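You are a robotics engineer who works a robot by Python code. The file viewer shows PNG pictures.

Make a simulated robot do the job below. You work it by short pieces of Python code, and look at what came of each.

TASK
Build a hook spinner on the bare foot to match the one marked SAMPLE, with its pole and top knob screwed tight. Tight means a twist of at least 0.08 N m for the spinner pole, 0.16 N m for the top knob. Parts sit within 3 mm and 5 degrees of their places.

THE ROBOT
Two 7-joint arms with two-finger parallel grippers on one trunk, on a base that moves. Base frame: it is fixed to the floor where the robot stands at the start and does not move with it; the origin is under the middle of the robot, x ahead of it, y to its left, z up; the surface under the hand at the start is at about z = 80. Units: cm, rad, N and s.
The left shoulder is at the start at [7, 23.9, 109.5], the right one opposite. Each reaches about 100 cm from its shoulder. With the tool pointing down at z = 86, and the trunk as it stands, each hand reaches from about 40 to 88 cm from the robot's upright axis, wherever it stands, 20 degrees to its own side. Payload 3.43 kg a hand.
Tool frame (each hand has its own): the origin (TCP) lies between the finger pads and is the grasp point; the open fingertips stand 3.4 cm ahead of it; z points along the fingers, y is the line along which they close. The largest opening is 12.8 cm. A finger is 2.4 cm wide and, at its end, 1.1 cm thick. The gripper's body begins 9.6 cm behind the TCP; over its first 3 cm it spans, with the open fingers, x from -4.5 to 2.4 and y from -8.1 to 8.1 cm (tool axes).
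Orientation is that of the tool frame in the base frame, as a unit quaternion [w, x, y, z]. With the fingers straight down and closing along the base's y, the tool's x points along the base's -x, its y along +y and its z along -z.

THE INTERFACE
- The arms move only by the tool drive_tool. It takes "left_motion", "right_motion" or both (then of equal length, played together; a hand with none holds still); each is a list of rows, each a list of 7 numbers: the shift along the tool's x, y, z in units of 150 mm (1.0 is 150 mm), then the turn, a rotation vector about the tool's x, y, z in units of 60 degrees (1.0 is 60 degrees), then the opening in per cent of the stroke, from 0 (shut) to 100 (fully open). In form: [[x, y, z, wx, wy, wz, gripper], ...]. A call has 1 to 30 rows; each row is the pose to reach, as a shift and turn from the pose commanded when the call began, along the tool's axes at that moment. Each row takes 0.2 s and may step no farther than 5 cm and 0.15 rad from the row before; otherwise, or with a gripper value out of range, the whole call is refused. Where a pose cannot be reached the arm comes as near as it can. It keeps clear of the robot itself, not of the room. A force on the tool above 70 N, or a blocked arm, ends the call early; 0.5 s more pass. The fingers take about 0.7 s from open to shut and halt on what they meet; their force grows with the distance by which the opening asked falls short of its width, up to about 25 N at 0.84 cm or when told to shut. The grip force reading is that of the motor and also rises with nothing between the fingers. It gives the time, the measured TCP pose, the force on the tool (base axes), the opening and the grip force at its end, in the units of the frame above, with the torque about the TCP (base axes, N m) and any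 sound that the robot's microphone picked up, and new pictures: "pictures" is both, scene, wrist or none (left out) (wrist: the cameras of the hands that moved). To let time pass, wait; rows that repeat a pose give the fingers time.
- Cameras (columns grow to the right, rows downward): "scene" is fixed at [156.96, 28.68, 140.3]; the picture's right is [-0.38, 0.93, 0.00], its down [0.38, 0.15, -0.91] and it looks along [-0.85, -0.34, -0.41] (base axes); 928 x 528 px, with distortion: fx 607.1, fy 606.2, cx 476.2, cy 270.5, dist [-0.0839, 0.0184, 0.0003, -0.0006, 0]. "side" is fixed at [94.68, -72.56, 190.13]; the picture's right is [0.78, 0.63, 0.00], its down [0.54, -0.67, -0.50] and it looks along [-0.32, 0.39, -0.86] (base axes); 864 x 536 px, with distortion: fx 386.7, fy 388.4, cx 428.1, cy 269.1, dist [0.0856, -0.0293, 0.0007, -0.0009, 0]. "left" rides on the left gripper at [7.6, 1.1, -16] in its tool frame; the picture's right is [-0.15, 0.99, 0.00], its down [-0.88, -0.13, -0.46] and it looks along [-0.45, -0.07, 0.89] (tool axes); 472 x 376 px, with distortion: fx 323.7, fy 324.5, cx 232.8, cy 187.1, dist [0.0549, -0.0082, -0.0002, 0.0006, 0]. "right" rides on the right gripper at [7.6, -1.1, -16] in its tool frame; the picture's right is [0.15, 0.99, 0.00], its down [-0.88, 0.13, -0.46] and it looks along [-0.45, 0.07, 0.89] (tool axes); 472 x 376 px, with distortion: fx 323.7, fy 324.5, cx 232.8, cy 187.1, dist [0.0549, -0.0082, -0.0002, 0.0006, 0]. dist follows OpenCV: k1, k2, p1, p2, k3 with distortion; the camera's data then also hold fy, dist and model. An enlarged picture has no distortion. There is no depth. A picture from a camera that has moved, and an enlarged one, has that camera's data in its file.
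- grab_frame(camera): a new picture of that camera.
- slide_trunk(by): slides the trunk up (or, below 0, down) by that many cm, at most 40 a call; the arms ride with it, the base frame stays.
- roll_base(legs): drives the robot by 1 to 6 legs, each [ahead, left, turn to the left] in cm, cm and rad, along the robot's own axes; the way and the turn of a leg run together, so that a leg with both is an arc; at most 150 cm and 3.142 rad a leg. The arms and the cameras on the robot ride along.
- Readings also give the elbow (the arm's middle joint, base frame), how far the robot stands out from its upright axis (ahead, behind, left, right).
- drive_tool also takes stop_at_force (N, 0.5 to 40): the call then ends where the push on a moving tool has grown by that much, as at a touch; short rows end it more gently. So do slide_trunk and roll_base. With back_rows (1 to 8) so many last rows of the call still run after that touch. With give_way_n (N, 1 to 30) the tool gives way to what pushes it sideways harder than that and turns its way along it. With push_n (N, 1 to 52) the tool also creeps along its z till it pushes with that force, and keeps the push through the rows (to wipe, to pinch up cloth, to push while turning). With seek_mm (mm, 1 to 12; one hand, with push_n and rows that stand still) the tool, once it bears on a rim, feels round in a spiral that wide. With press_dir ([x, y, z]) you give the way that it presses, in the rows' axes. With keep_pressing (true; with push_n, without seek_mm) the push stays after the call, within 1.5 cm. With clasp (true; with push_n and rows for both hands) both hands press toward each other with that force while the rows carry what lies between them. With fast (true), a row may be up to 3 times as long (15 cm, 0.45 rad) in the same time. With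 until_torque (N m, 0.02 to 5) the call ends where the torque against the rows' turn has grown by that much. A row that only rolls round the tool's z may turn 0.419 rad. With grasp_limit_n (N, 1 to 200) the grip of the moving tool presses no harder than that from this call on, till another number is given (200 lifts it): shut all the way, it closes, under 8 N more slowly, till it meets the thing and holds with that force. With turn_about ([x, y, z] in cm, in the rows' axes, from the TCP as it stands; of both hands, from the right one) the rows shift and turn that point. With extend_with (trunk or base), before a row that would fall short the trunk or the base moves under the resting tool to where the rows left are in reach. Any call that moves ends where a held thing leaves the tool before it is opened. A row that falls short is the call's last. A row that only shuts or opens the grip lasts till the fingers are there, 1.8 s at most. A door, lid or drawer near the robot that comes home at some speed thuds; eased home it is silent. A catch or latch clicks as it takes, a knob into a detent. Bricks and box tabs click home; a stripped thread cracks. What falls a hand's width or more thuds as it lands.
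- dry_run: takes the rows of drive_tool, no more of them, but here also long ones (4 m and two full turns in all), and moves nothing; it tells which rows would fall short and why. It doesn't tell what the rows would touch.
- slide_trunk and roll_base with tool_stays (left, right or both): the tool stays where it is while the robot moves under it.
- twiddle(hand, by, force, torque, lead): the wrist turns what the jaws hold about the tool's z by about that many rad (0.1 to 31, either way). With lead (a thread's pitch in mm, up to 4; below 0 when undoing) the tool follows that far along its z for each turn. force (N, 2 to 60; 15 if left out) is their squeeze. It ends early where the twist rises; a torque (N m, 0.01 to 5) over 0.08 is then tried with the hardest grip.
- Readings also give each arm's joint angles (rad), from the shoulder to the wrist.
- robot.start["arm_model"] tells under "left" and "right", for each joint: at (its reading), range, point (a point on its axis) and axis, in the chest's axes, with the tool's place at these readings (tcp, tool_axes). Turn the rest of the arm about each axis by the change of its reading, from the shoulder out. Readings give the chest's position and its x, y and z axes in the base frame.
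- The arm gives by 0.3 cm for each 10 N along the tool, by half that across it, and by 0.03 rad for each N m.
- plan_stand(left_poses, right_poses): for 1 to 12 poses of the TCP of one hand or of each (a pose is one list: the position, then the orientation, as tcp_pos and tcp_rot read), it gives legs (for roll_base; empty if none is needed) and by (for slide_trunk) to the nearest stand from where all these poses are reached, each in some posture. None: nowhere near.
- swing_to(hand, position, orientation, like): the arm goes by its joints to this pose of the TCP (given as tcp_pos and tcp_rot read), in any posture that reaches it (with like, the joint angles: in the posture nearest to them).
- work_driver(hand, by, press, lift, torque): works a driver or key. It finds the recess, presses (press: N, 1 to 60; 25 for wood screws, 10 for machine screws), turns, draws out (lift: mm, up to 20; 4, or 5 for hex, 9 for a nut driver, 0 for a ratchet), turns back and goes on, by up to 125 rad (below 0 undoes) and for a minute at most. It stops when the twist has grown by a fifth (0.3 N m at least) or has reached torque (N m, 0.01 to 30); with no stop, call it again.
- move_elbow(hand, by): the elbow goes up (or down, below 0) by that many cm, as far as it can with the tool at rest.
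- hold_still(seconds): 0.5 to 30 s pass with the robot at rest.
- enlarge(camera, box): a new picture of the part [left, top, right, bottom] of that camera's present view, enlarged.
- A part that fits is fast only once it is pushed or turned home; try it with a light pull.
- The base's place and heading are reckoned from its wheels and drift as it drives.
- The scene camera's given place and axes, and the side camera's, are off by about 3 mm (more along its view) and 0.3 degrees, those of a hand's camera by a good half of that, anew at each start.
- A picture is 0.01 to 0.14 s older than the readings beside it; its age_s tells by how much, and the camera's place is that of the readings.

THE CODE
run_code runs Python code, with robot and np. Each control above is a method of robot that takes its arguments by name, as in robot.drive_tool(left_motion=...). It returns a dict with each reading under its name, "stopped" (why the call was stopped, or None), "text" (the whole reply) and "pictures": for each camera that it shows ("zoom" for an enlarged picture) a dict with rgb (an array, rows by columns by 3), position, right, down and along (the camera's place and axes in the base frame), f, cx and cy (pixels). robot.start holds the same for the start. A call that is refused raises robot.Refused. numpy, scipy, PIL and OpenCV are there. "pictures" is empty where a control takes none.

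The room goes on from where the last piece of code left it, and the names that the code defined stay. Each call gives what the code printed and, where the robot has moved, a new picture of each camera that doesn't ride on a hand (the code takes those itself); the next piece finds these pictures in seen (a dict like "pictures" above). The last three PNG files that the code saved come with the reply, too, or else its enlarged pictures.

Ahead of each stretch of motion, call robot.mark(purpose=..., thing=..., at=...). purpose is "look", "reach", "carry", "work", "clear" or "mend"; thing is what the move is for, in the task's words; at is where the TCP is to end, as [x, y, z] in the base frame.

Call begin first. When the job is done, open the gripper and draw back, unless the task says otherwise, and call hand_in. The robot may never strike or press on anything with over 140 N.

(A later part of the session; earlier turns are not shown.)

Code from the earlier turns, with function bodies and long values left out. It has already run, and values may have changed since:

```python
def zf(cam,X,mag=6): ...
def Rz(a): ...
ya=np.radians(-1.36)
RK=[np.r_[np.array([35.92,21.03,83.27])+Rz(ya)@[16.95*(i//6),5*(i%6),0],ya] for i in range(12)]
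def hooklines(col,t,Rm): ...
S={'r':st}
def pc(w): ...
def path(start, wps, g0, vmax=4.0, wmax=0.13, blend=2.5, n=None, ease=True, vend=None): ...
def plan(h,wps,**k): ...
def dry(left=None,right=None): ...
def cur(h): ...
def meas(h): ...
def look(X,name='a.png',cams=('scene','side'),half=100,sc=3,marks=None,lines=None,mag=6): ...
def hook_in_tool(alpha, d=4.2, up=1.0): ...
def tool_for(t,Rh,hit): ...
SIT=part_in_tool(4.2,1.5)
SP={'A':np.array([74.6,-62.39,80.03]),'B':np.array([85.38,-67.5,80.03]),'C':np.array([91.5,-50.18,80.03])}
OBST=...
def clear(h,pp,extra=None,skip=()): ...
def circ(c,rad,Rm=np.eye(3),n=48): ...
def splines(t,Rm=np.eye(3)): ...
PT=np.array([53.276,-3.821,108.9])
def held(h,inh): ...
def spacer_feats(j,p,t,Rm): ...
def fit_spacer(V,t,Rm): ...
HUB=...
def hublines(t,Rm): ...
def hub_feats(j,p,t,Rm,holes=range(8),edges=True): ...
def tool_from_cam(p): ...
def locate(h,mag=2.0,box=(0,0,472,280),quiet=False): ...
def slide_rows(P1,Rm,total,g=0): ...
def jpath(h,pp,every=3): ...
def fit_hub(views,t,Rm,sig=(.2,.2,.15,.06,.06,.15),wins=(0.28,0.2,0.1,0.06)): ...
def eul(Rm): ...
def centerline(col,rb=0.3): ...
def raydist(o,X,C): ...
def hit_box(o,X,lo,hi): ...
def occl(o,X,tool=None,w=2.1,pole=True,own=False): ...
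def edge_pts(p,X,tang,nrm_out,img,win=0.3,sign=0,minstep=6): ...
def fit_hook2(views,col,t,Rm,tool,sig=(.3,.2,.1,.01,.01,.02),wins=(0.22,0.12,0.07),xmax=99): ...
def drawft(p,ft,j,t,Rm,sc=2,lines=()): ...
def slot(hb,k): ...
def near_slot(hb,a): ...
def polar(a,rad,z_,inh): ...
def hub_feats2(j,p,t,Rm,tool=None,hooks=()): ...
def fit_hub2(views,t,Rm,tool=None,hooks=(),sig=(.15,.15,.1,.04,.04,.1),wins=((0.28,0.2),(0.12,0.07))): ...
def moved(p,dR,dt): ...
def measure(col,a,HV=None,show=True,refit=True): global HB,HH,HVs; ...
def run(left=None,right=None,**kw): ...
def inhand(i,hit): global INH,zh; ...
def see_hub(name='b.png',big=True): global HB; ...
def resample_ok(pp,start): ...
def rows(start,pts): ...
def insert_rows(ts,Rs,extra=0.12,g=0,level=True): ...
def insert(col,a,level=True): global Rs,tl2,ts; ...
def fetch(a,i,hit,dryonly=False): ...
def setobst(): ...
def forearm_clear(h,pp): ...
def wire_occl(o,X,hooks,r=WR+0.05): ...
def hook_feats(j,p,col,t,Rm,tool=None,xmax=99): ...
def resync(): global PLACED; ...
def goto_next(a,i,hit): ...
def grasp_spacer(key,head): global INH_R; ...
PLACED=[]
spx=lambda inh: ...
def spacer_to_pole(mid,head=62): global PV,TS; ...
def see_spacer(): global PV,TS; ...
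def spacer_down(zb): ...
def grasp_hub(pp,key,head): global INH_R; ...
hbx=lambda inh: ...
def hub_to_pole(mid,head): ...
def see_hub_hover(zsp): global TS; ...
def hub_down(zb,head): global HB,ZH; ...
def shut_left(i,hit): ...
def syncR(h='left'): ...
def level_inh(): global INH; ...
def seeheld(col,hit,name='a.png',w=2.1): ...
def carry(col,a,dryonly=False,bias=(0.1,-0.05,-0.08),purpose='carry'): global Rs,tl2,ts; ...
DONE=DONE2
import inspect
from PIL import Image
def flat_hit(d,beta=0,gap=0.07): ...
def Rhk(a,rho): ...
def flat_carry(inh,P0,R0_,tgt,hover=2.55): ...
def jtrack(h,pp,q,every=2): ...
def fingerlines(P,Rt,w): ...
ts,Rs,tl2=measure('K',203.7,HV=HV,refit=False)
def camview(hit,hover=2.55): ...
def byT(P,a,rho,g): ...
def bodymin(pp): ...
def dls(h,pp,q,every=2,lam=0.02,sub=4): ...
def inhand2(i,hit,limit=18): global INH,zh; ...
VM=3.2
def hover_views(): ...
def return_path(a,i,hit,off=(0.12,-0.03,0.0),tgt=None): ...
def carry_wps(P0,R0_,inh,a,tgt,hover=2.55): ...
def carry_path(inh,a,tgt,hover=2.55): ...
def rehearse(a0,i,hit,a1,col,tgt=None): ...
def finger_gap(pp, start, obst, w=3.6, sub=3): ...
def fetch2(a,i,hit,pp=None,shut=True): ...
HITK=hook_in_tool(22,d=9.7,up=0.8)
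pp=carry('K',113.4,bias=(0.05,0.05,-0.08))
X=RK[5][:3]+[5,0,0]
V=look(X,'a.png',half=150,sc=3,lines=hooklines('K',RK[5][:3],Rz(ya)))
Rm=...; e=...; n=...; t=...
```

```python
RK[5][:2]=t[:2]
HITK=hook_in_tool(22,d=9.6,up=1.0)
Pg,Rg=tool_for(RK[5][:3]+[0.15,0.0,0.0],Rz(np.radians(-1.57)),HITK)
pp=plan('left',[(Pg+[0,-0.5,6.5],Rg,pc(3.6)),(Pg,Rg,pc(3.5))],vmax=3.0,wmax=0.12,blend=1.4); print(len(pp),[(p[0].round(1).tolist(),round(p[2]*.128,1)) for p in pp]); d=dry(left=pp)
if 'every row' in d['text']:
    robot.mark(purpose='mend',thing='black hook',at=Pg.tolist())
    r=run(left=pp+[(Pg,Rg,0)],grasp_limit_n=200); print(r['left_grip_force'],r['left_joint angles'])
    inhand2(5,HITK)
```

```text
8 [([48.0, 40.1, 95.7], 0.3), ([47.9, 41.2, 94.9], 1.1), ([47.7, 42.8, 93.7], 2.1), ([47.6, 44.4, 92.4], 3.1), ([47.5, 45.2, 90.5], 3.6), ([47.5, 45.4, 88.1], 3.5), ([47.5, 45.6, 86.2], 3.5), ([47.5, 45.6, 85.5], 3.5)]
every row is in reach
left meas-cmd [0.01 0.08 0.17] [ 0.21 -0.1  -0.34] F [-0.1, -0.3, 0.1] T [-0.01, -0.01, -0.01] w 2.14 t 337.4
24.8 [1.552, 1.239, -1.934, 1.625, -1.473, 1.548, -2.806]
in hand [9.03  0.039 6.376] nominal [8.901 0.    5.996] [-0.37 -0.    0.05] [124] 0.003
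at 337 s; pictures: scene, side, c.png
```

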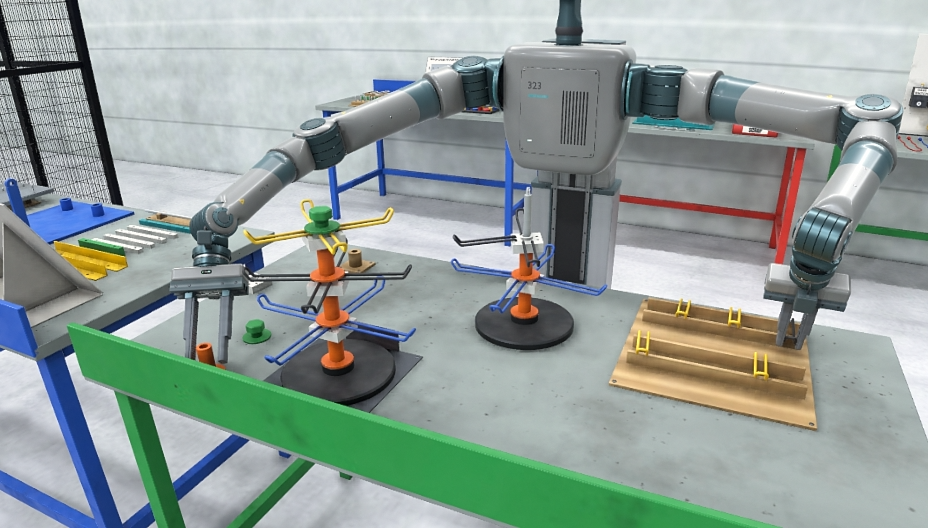

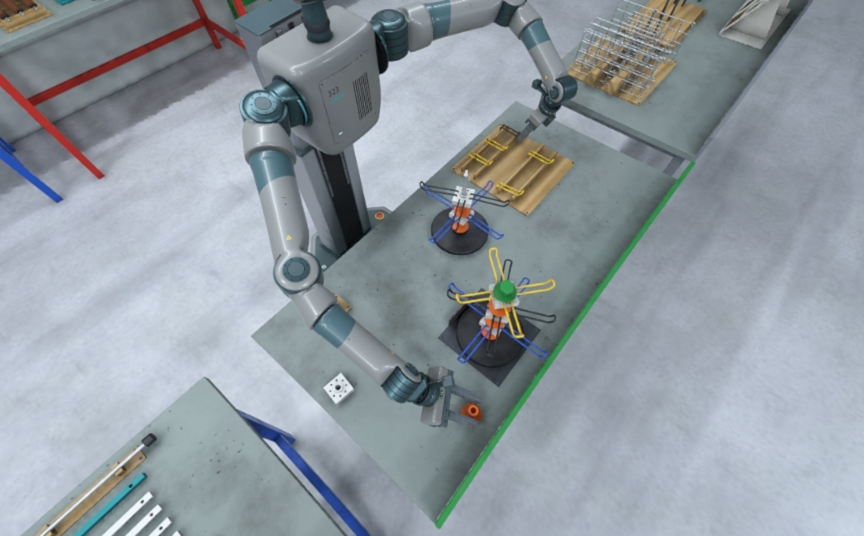

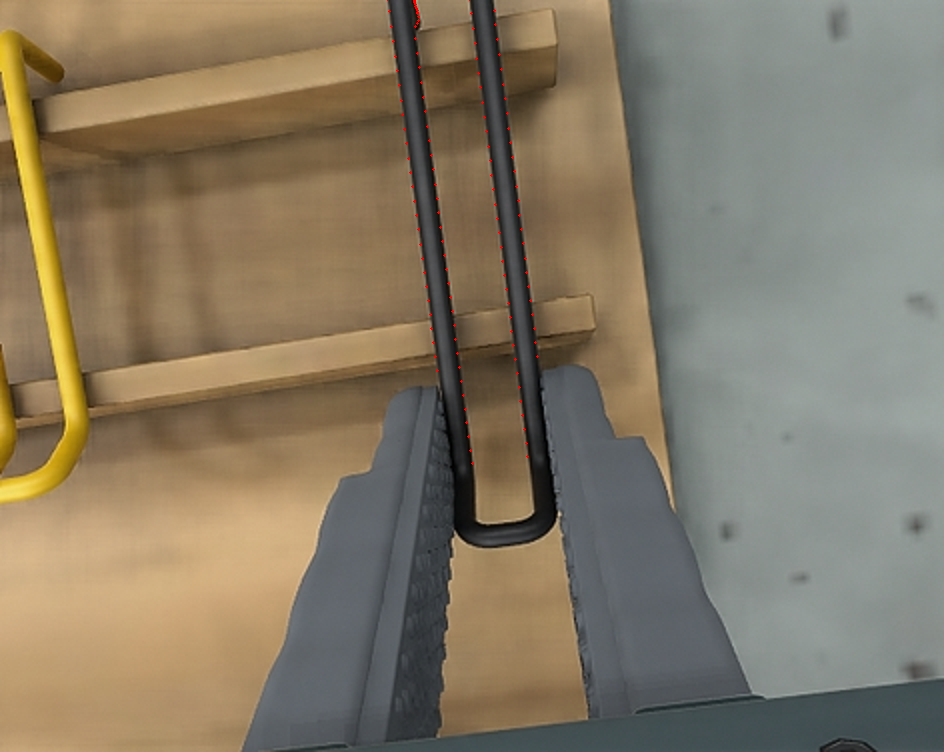

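```python
def carry_path(inh,a,tgt,hover=2.55):
    P0,R0_=cur('left'); pre=[(P0+[0,0,h],R0_,0) for h in (0.2,0.55,1.1)]
    W=carry_wps(P0,R0_,inh,a,tgt,hover)
    return pre+path(pre[-1][:2],W,0,vmax=VM,wmax=0.146,blend=1.8)
pp=carry('K',113.4,bias=(0.05,0.05,-0.08))
```

```text
clearance {'sample': (27.4, 21), 'pole': (2.1, 21), 'built': (1.8, 21), 'knob': (55.9, 21), 'hub2': (1.4, 21)} lowest 82.09 rows 22
(np.float64(3.138174437636331), 0.1439212128611697)
every row is in reach
left meas-cmd [-0.1   0.04  0.08] [0.2  0.15 0.16] F [-0.2, -0.5, -0.8] T [0.04, 0.04, 0.01] w 2.14 t 342.8
[1.967, 0.922, -1.873, 2.36, -1.475, 1.094, 0.253]
hub [53.222 -3.777 97.025] [23.4   0.13  2.91]  handcam (27, 0.001) true-cmd [-0.17  0.07  0.17]
tip in slot frame: hand only [0.301 0.059 0.931] all [0.245 0.051 0.973] rot [-0.24 -0.18  0.23] [116, 123, 134] 0.012 inh [8.979 0.041 6.314]
at 343 s; pictures: scene, side, a.png
```

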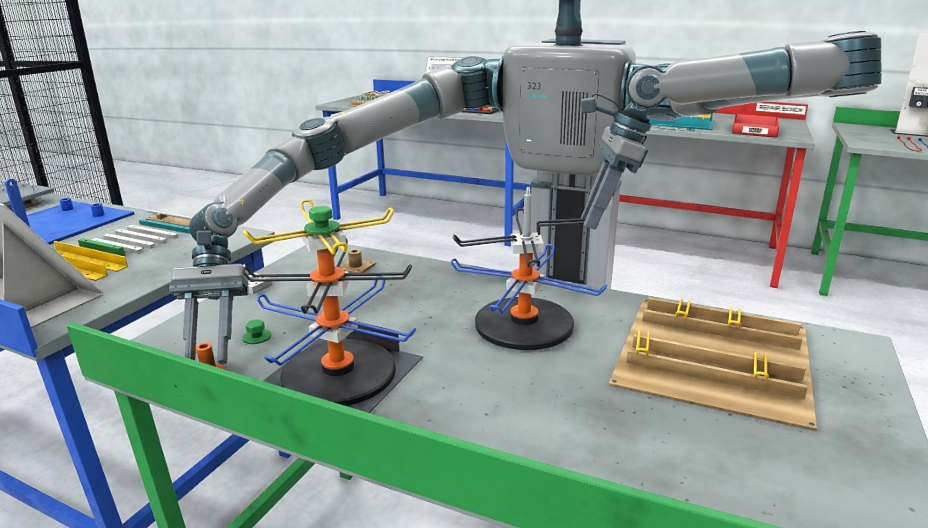

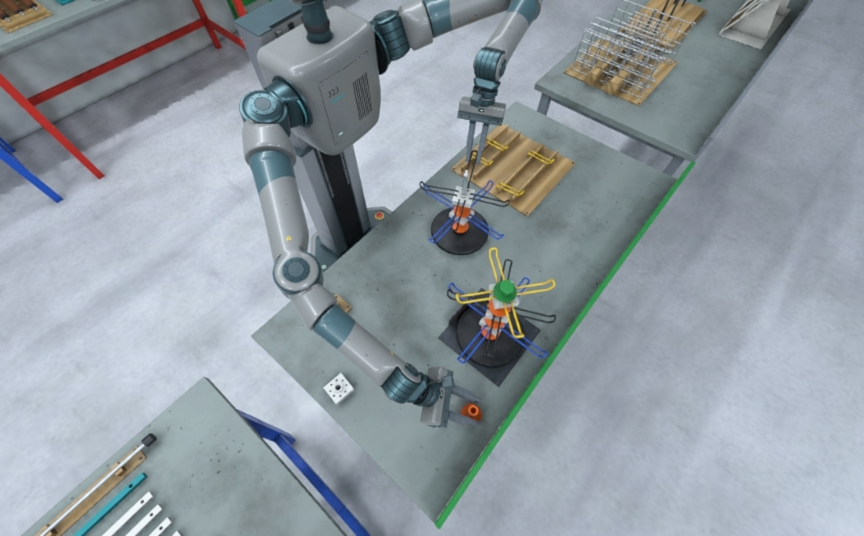

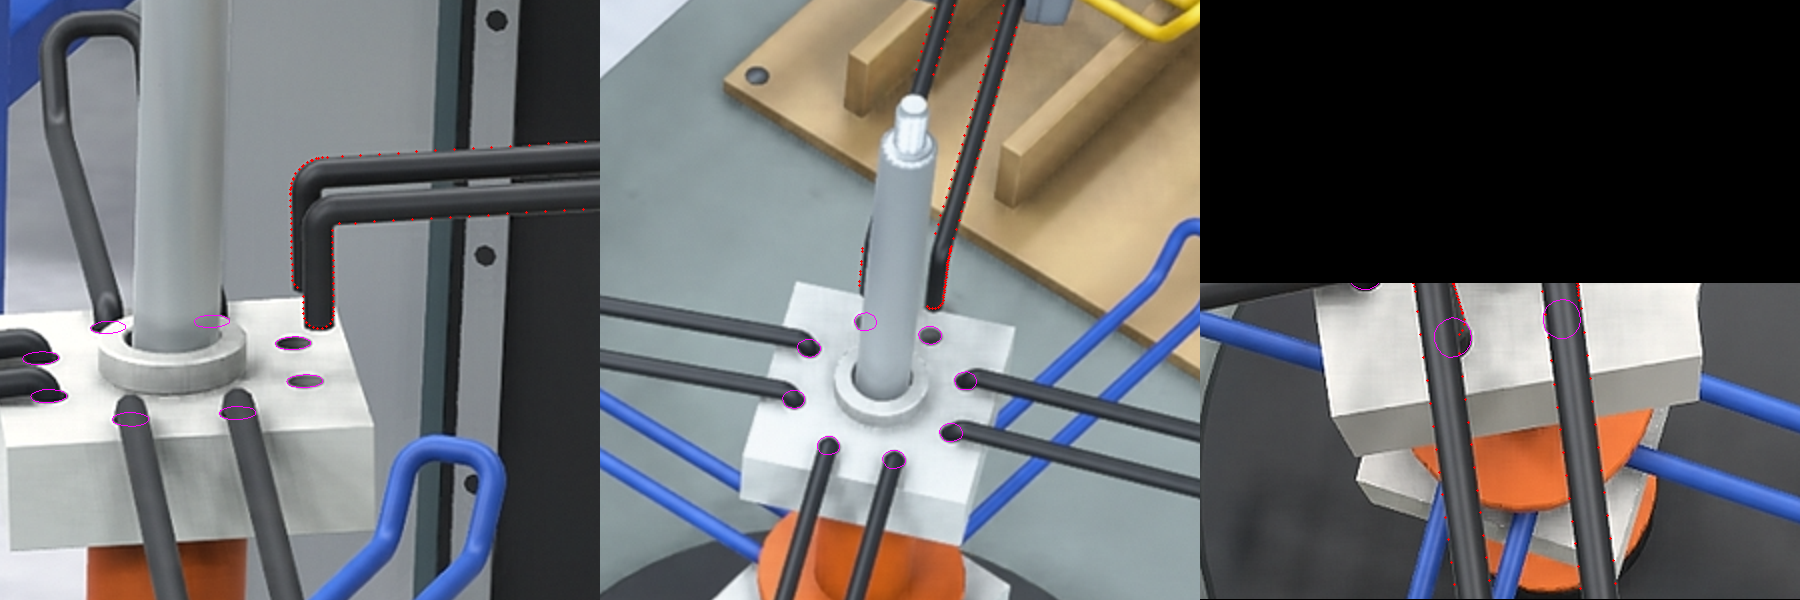

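```python
d=dry(left=insert_rows(ts,Rs))
if 'every row' in d['text']: insert('K',113.4)
# the yellow hooks on the rack, measured again
for i in (1,3,6,10):
    X=RK[i][:3]+[4,0,0]; V=[zf('scene',X),zf('side',X)]
    t0,R0=RK[i][:3].copy(),Rz(ya)
    if i==6: t0=t0+[0,-0.9,0]; R0=Rz(ya+np.radians(6))
    t,Rm,n,e,ft=fit_hook2(V,'Y',t0,R0,meas('left'),sig=(.5,.5,.1,.01,.01,.08),wins=(0.4,0.2,0.08)); print(i,t,eul(Rm),n,e)
    globals().setdefault('YH',{})[i]=(t,Rm)
V=look(np.array([48,28,83.]),'b.png',half=240,sc=2,lines=sum([hooklines('Y',*YH[i]) for i in YH],[]),mag=3.5)
```

```text
every row is in reach
left meas-cmd [-0.17  0.15  0.12] [-0.28 -0.   -0.3 ] F [-0.5, 0.4, 2.3] T [-0.18, -0.11, 0.0] w 2.14 t 345.1
hub [53.226 -3.778 96.96 ] [23.16 -0.09  0.1 ] (221, 0.008) handcam (18, 0.002) true-cmd [-0.13  0.14  0.15]
tip in slot frame: hand only [-0.12  -0.03  -1.777] all [-0.007 -0.03  -1.624] rot [ 0.    0.68 -0.45] [62, 79, 116] 0.009 inh [8.994 0.023 6.192]
1 [35.977 26.031 83.239] [-1.77 -1.13 -0.86] [173, 76] 0.018
3 [36.21  36.024 83.245] [-0.94  0.13  1.08] [175, 113] 0.019
6 [52.855 19.823 83.276] [ 5.04 -0.18  0.11] [190, 185] 0.015
10 [53.349 40.606 83.278] [-1.79 -0.16 -0.12] [138, 193] 0.017
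at 345 s; pictures: scene, side, a.png, b.png
```

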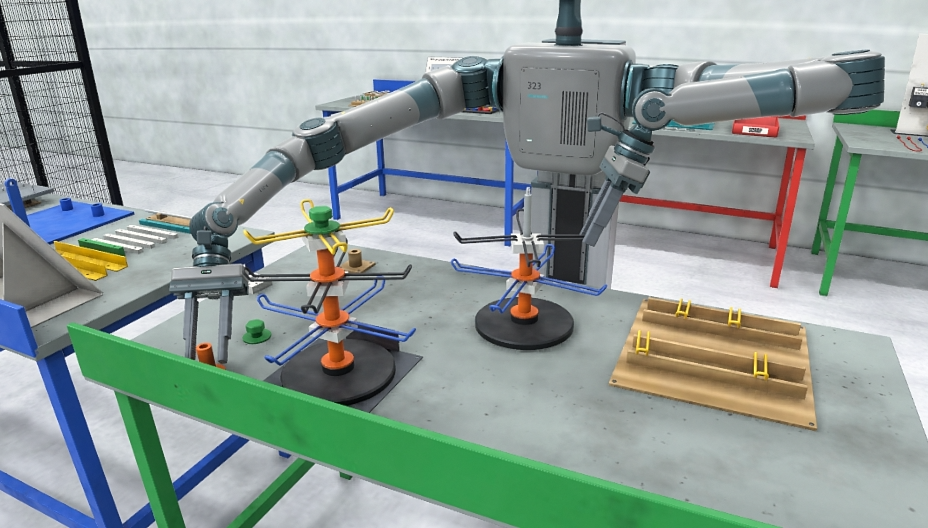

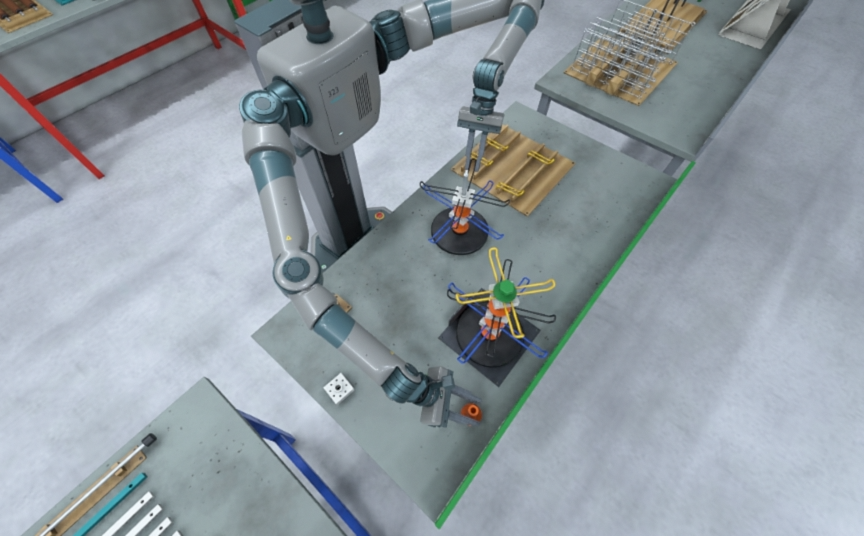

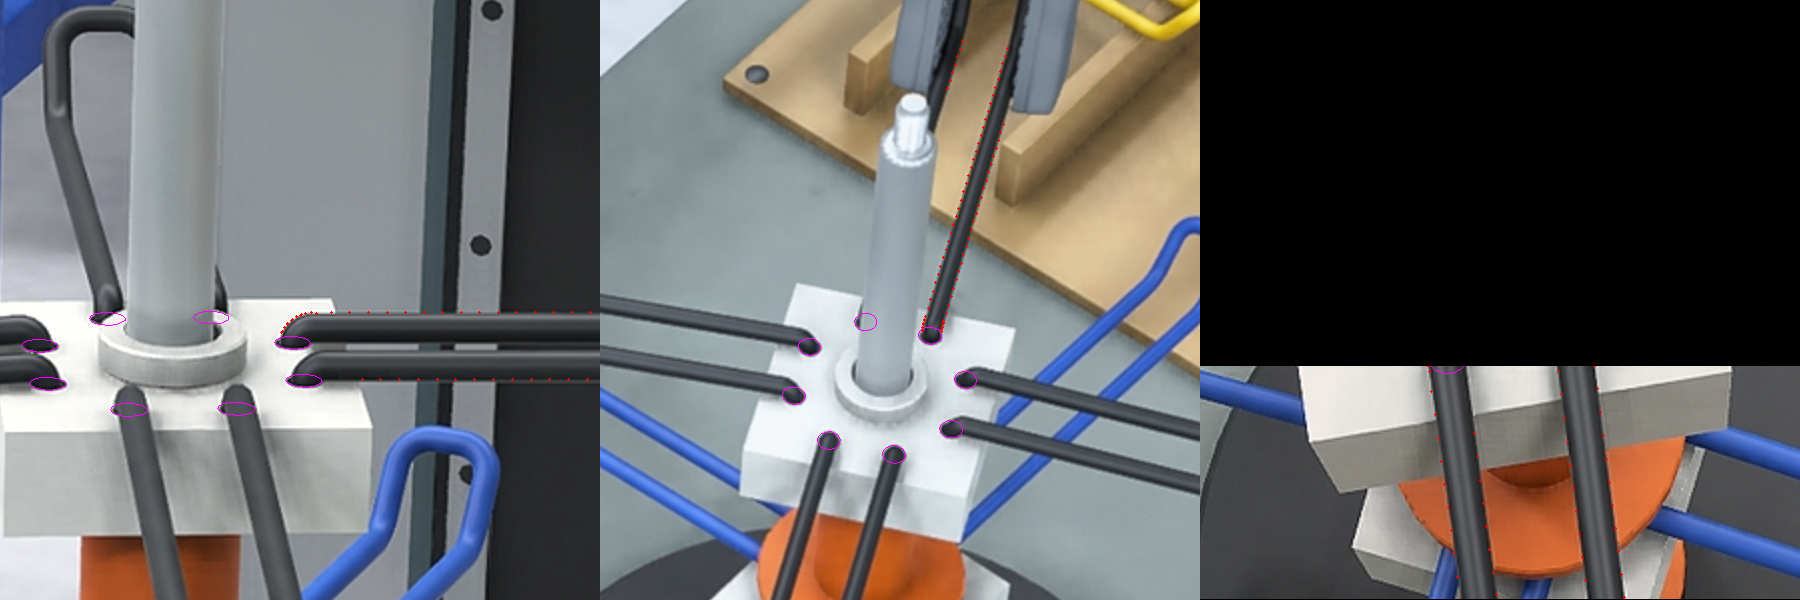

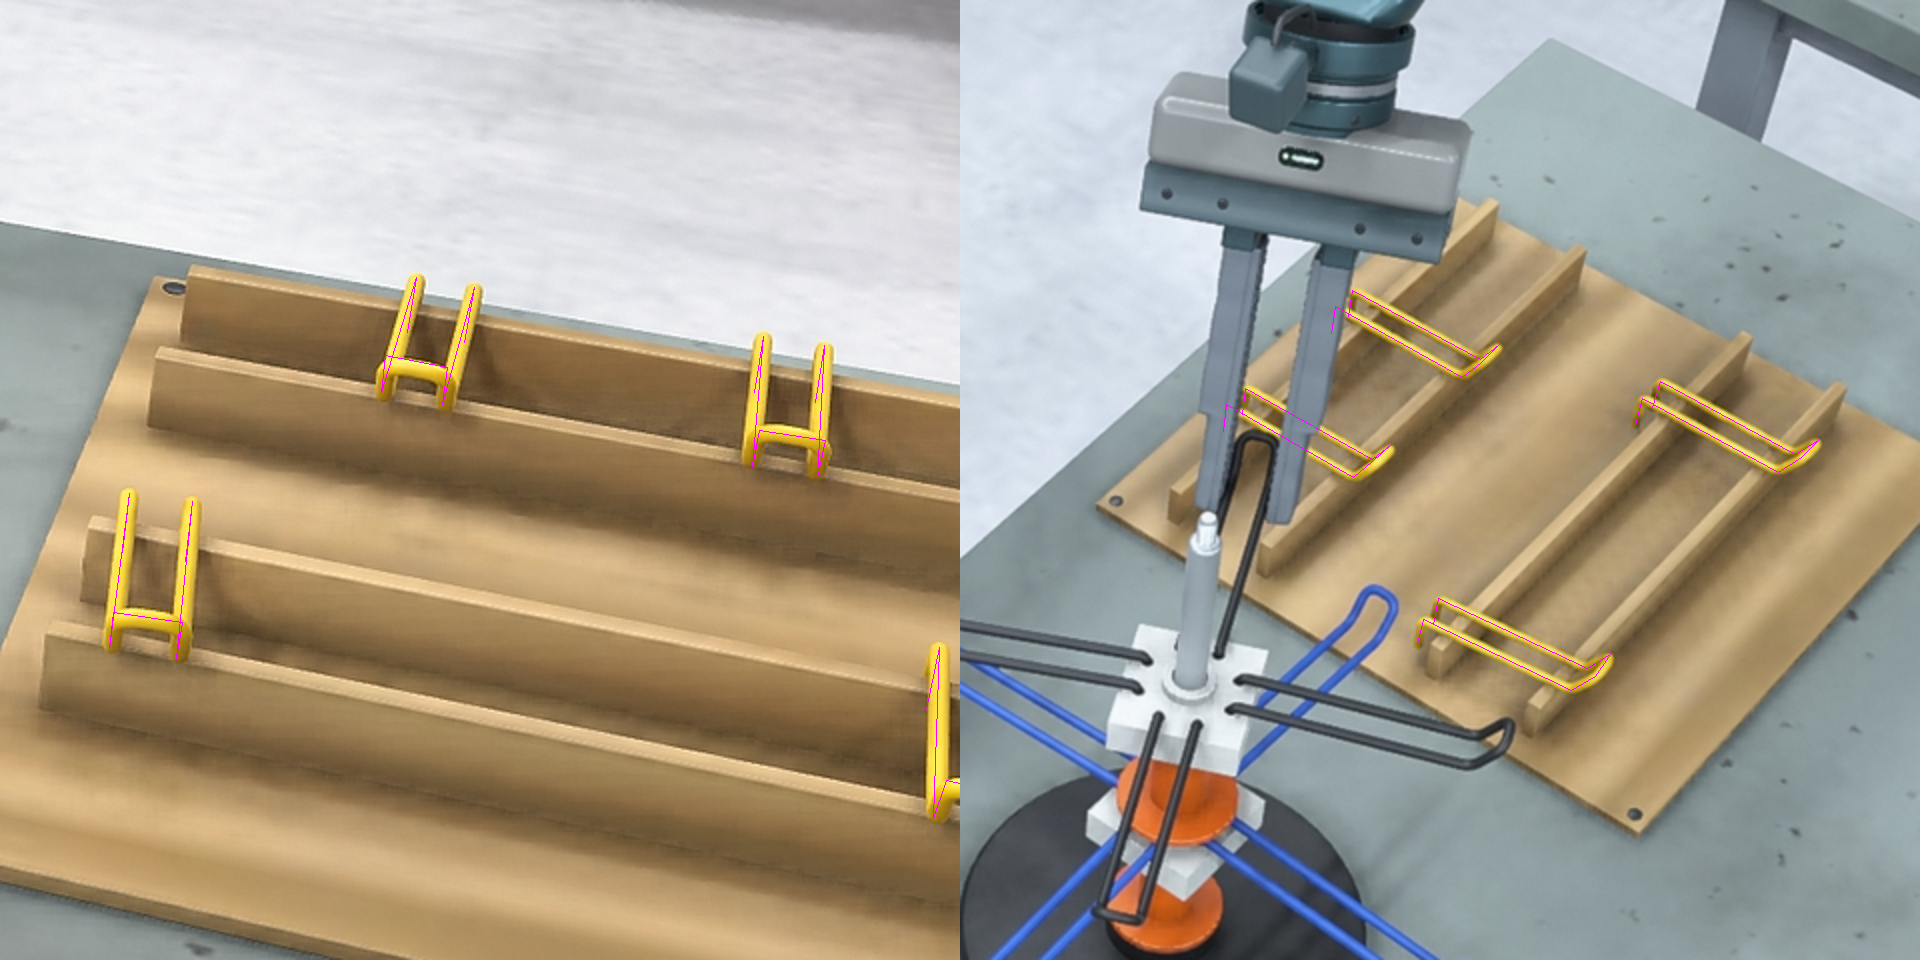

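```python
PLACED.append(('K',ts,Rs)); setobst(); LAST='K'
RK[6][:2]=YH[6][0][:2]; YAW={1:ya,3:ya,10:ya,6:np.radians(5.1)}
HITY=hook_in_tool(15,d=8.1,up=0.22); print(camview(HITY))
def ytgt(i,off=(0.1,-0.03,-0.03)): return tool_for(RK[i][:3]+off,Rz(YAW[i]),HITY)
pp=return_path(113.2,6,HITY,tgt=ytgt(6)); clear('left',pp[2:]); print(finger_gap(pp,cur('left'),OBST['built']),[p[0].round(0).tolist() for p in pp[::2]]); d=dry(left=pp)
# slow the last centimetres: the fingertips end just over the rail
print([p[0].round(2).tolist() for p in pp[-4:]])
```

```text
[(229, 24), (203, 29), (230, 28), (205, 32), (259, 34), (179, 47)]
clearance {'sample': (30.6, 15), 'pole': (12.2, 0), 'built': (1.8, 0), 'knob': (65.0, 15), 'hub2': (9.9, 0)} lowest 82.72 rows 16
[0.6, 0.7, 0.7, 1.8, 2.6, 3.9, 5.2, 6.0, 6.6, 7.0, 5.9, 5.3, 5.2, 5.4, 6.3, 7.4, 8.3, 8.9] [[48.0, 8.0, 102.0], [48.0, 10.0, 106.0], [49.0, 14.0, 106.0], [50.0, 17.0, 106.0], [53.0, 18.0, 103.0], [56.0, 19.0, 100.0], [59.0, 20.0, 97.0], [61.0, 20.0, 94.0], [62.0, 21.0, 88.0]]
every row is in reach
[[61.31, 20.42, 93.67], [61.83, 20.58, 90.5], [61.84, 20.59, 87.55], [61.84, 20.59, 86.31]]
at 345 s; pictures: scene, side
```

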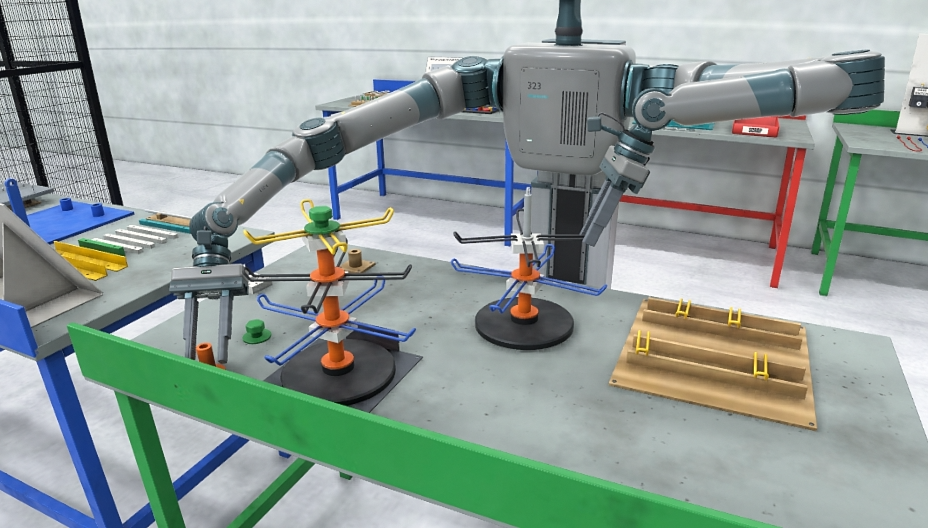

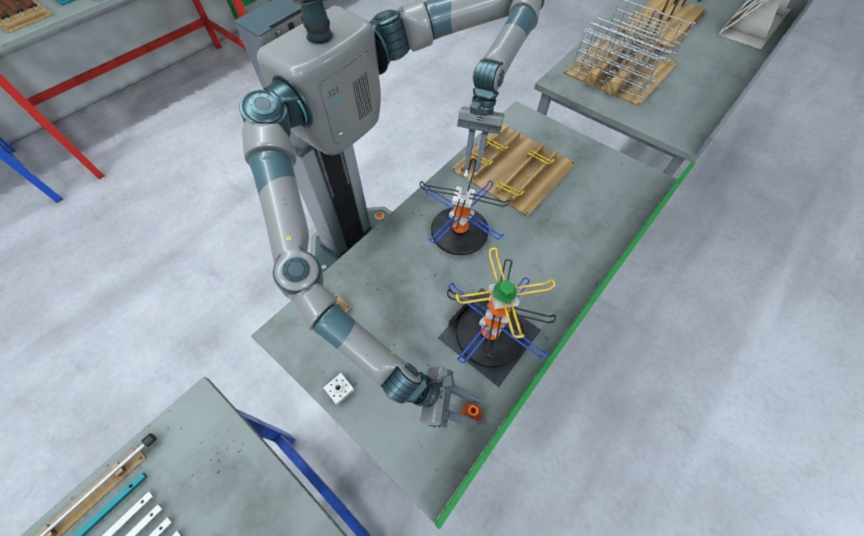

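```python
Pg,Rg=ytgt(6); pp=return_path(113.2,6,HITY,tgt=(Pg+[0,0,1.2],Rg))
fetch2(113.2,6,HITY,pp,shut=False)
DONE+=PLACED; PLACED=[]; setobst()
print(SP,HUB['2'][0],eul(HUB['2'][1]),cur('right')[0],meas('right')[0])
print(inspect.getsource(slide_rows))
```

```text
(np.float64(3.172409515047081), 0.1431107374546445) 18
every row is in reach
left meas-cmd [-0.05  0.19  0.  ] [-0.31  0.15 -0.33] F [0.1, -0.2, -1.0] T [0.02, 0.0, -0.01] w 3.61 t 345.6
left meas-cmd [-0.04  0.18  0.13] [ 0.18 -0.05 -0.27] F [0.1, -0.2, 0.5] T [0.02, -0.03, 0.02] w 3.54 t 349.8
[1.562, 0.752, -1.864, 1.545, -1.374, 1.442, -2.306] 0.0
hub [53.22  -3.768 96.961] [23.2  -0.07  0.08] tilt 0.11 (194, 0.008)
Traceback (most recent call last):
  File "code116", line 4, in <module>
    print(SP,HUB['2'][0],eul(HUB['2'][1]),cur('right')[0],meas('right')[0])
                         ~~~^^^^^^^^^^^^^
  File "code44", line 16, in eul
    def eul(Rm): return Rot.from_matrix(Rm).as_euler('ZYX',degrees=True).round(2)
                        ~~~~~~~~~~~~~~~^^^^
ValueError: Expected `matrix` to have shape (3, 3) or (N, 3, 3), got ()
at 350 s; pictures: scene, side, b.png
```

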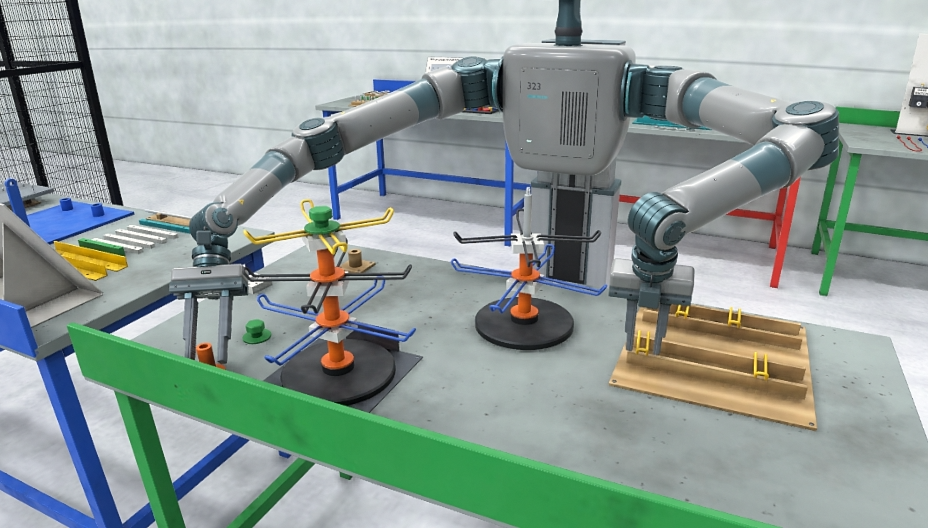

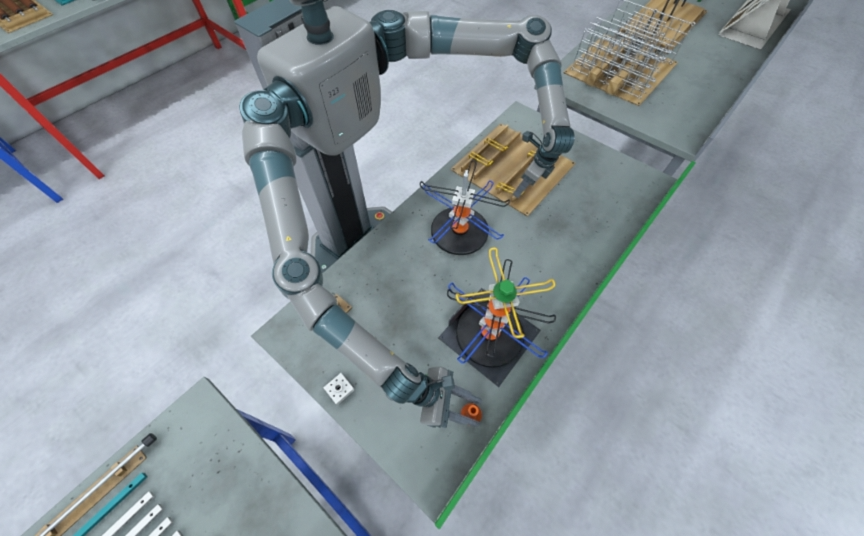

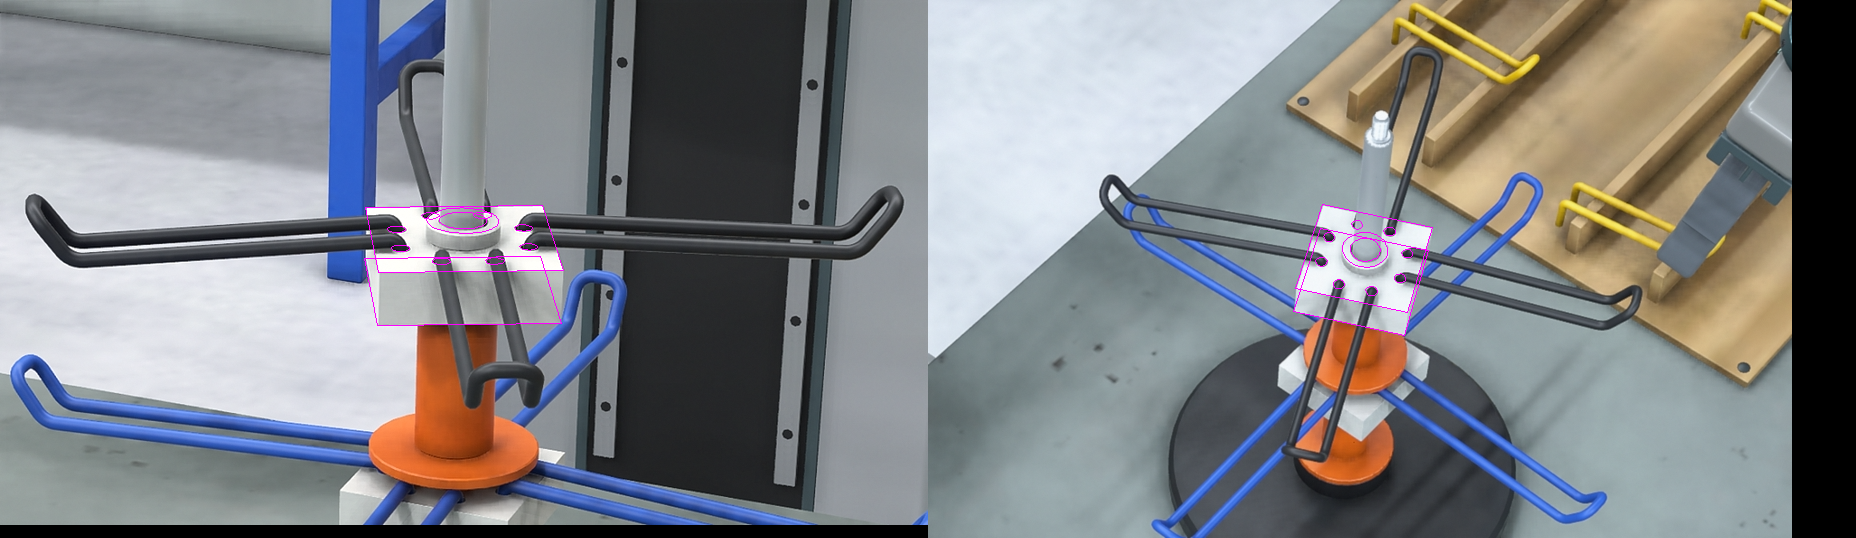

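```python
print(SP,HUB['2'],cur('right')[0],meas('right')[0],len(DONE),len(PLACED))
def circ_(c,r): return circ(np.array(c,float),r)
V=look(PT+[0,0,-1],'a.png',half=60,sc=6,marks=[PT],lines=[circ_([*PT[:2],107.55],0.8),circ_([*PT[:2],108.9],0.35)])
P0,R0_=cur('right')
Ph,Rh=tool_for(np.r_[PT[:2],109.6],Rz(np.radians(62)),SIT)
mid=[(P0+[-0.3,-0.2,1.0],R0_,0),(P0+[-2.8,-1.8,2.6],R0_,0),(P0+[-7,-5.2,5.0],R0_,0),(np.array([62,-47,107.]),Rz(np.radians(18))@R0_,0)]
INH_R=SIT; pp=spacer_to_pole(mid)
print([p[0].round(1).tolist() for p in pp[:8]])
```

```text
{'A': array([ 74.6 , -62.39,  80.03]), 'B': array([ 85.38, -67.5 ,  80.03]), 'C': array([ 91.5 , -50.18,  80.03])} (array([ 59.41, -67.67,  80.03]), -8.2) [ 90.731 -50.63   85.391] [ 90.37 -50.79  85.46] 8 0
clearance {'sample': (3.9, 0), 'pole': (2.8, 24), 'built': (9.7, 17), 'knob': (3.7, 3), 'hub2': (10.9, 24)} lowest 82.9 rows 25
(np.float64(3.759170264990238), 0.04108898774009996)
every row is in reach
[[  1.23   0.68  -1.37   0.73  -1.21   0.71  -0.77   0.   110.41]
 [  1.28   1.03  -1.43   1.28  -1.31   0.7   -0.52   0.   115.11]
 [  1.4    1.27  -1.44   1.74  -1.35   0.8   -0.39   0.   119.44]
 [  1.5    1.33  -1.38   2.05  -1.39   0.91  -0.19   0.   121.37]
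 [  1.57   1.11  -1.31   2.24  -1.56   1.     0.21   0.   122.5 ]
 [  1.64   0.77  -1.25   2.29  -1.67   1.12   0.54   0.01 125.07]
 [  1.6    0.53  -1.29   2.25  -1.86   1.17   0.72   0.   123.78]]
[[90.1, -51.0, 86.1], [88.4, -52.2, 87.7], [85.7, -54.2, 89.3], [83.0, -55.3, 91.0], [80.1, -54.4, 93.1], [77.3, -53.2, 95.3], [74.4, -52.1, 97.5], [71.6, -50.9, 99.7]]
at 350 s; pictures: scene, side, a.png
```

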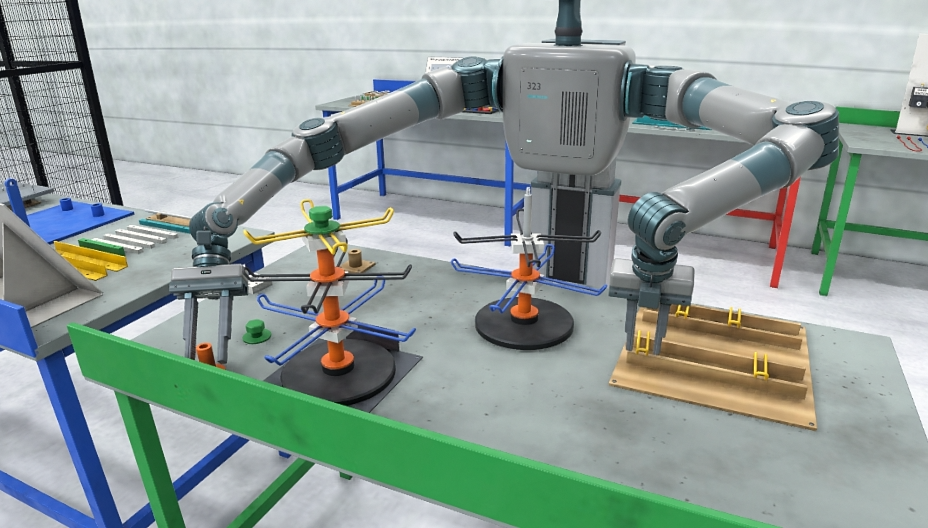

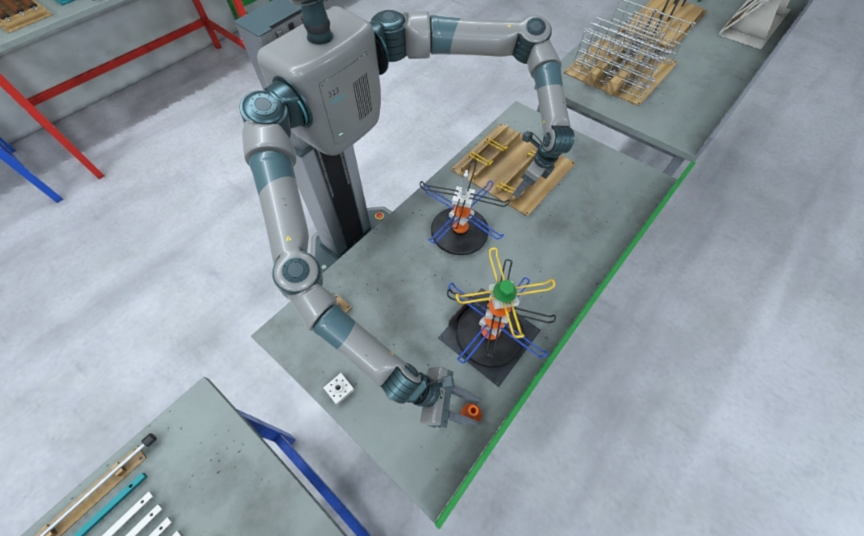

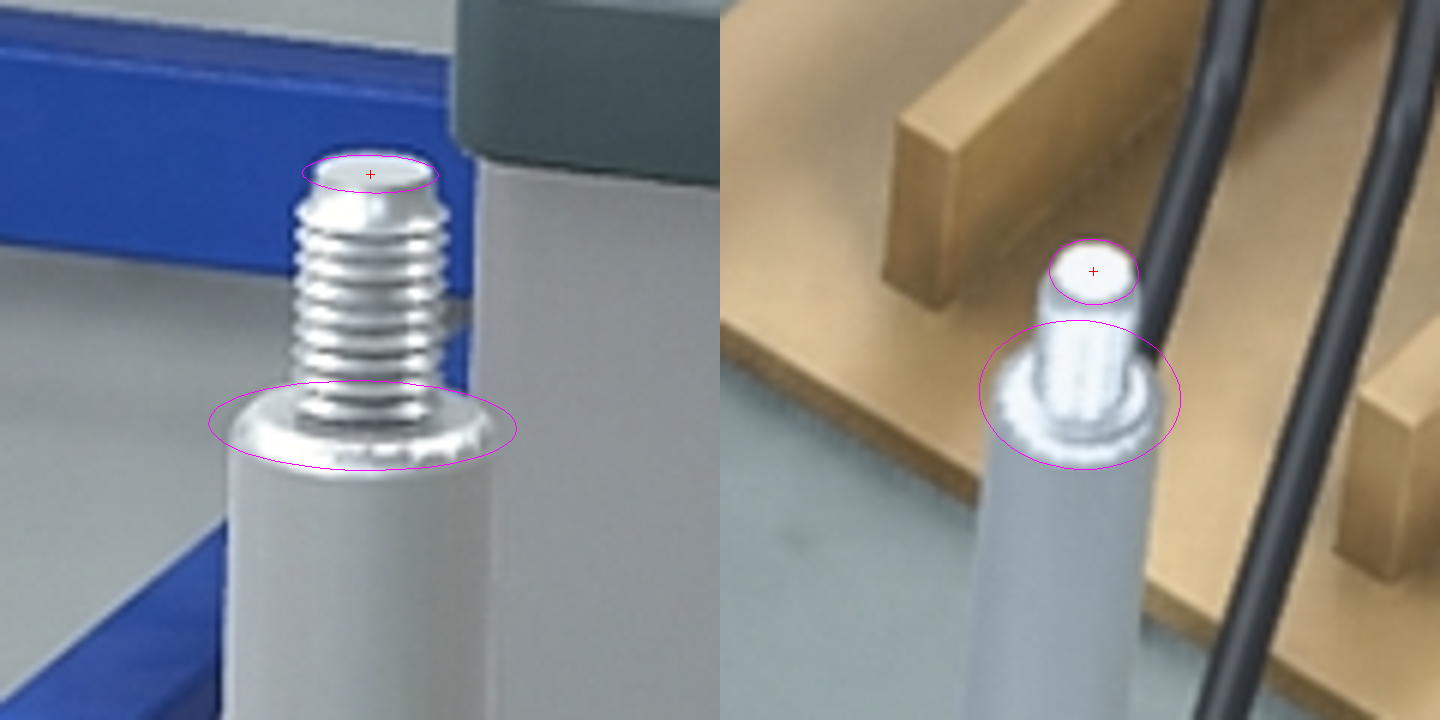

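```python
src=inspect.getsource(grasp_spacer).replace('grasp_limit_n=12','grasp_limit_n=200'); exec(src)
grasp_spacer('C',30)
P0,R0_=cur('right')
mid=[(P0+[-0.2,-0.15,1.2],R0_,0),(P0+[-2.8,-1.8,2.8],R0_,0),(P0+[-7,-5.2,5.4],R0_,0),(np.array([62,-47,107.]),Rz(np.radians(18))@R0_,0)]
pp=spacer_to_pole(mid)
```

```text
right meas-cmd [-0.35 -0.11  0.08] [ 0.2   0.26 -0.03] F [0.4, 0.3, 2.0] T [0.0, -0.05, -0.02] w 2.42 t 350.5
grip 24.5
[ 91.58  -49.999  79.72 ] [30.   -0.11  0.02] [48, 18, 16] 0.01 in tool [-3.076  0.017  4.694] [-2.97  0.    4.47]
clearance {'sample': (3.9, 0), 'pole': (2.8, 24), 'built': (9.6, 17), 'knob': (3.8, 3), 'hub2': (10.9, 24)} lowest 82.94 rows 25
(np.float64(3.765068372013855), 0.04148438792517201)
every row is in reach
[[  1.22   0.67  -1.34   0.72  -1.23   0.72  -0.77   0.   110.16]
 [  1.28   1.03  -1.43   1.27  -1.31   0.71  -0.53   0.   115.14]
 [  1.4    1.27  -1.44   1.73  -1.35   0.8   -0.39   0.   119.46]
 [  1.5    1.33  -1.38   2.05  -1.39   0.91  -0.19   0.   121.4 ]
 [  1.57   1.11  -1.31   2.24  -1.55   1.     0.21   0.   122.56]
 [  1.65   0.77  -1.25   2.29  -1.66   1.12   0.54   0.01 125.21]
 [  1.61   0.53  -1.29   2.25  -1.85   1.17   0.72   0.   123.95]]
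at 351 s; pictures: scene, side, c.png
```

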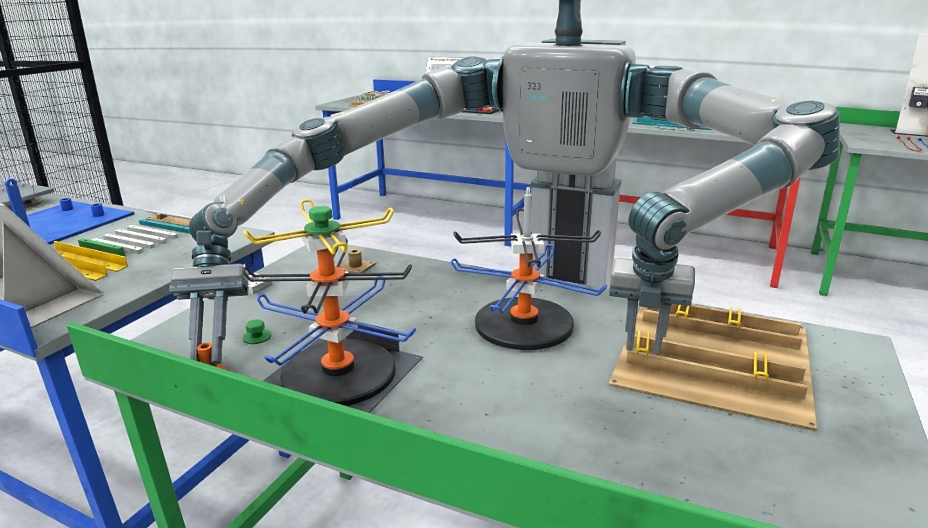

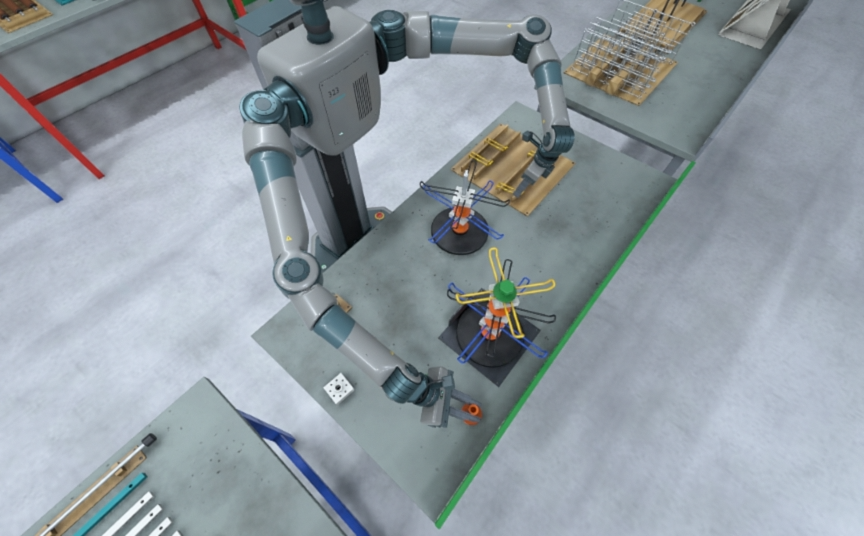

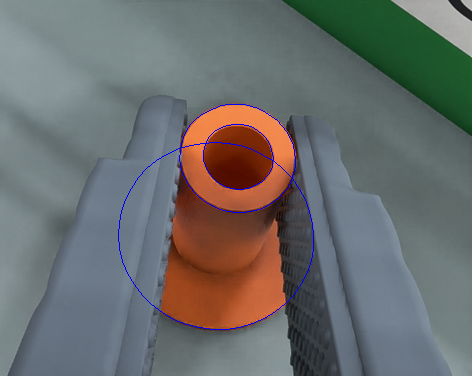

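```python
robot.mark(purpose='carry',thing='spacer',at=pp[-1][0].tolist())
r=run(right=pp); print(r['right_joint angles'])
if not r['stopped']: see_spacer()
```

```text
right meas-cmd [-0.06 -0.16  0.33] [0.03 0.32 0.07] F [0.8, -0.5, 0.2] T [-0.01, 0.02, 0.02] w 2.42 t 356.7
[1.829, 0.571, -1.525, 2.26, -1.806, 0.956, 0.78]
spacer [ 52.926  -3.369 109.443] axis [ 0.008 -0.016  1.   ] 0.016 mid off [-0.338  0.427  2.043]
at 357 s; pictures: scene, side, a.png
```

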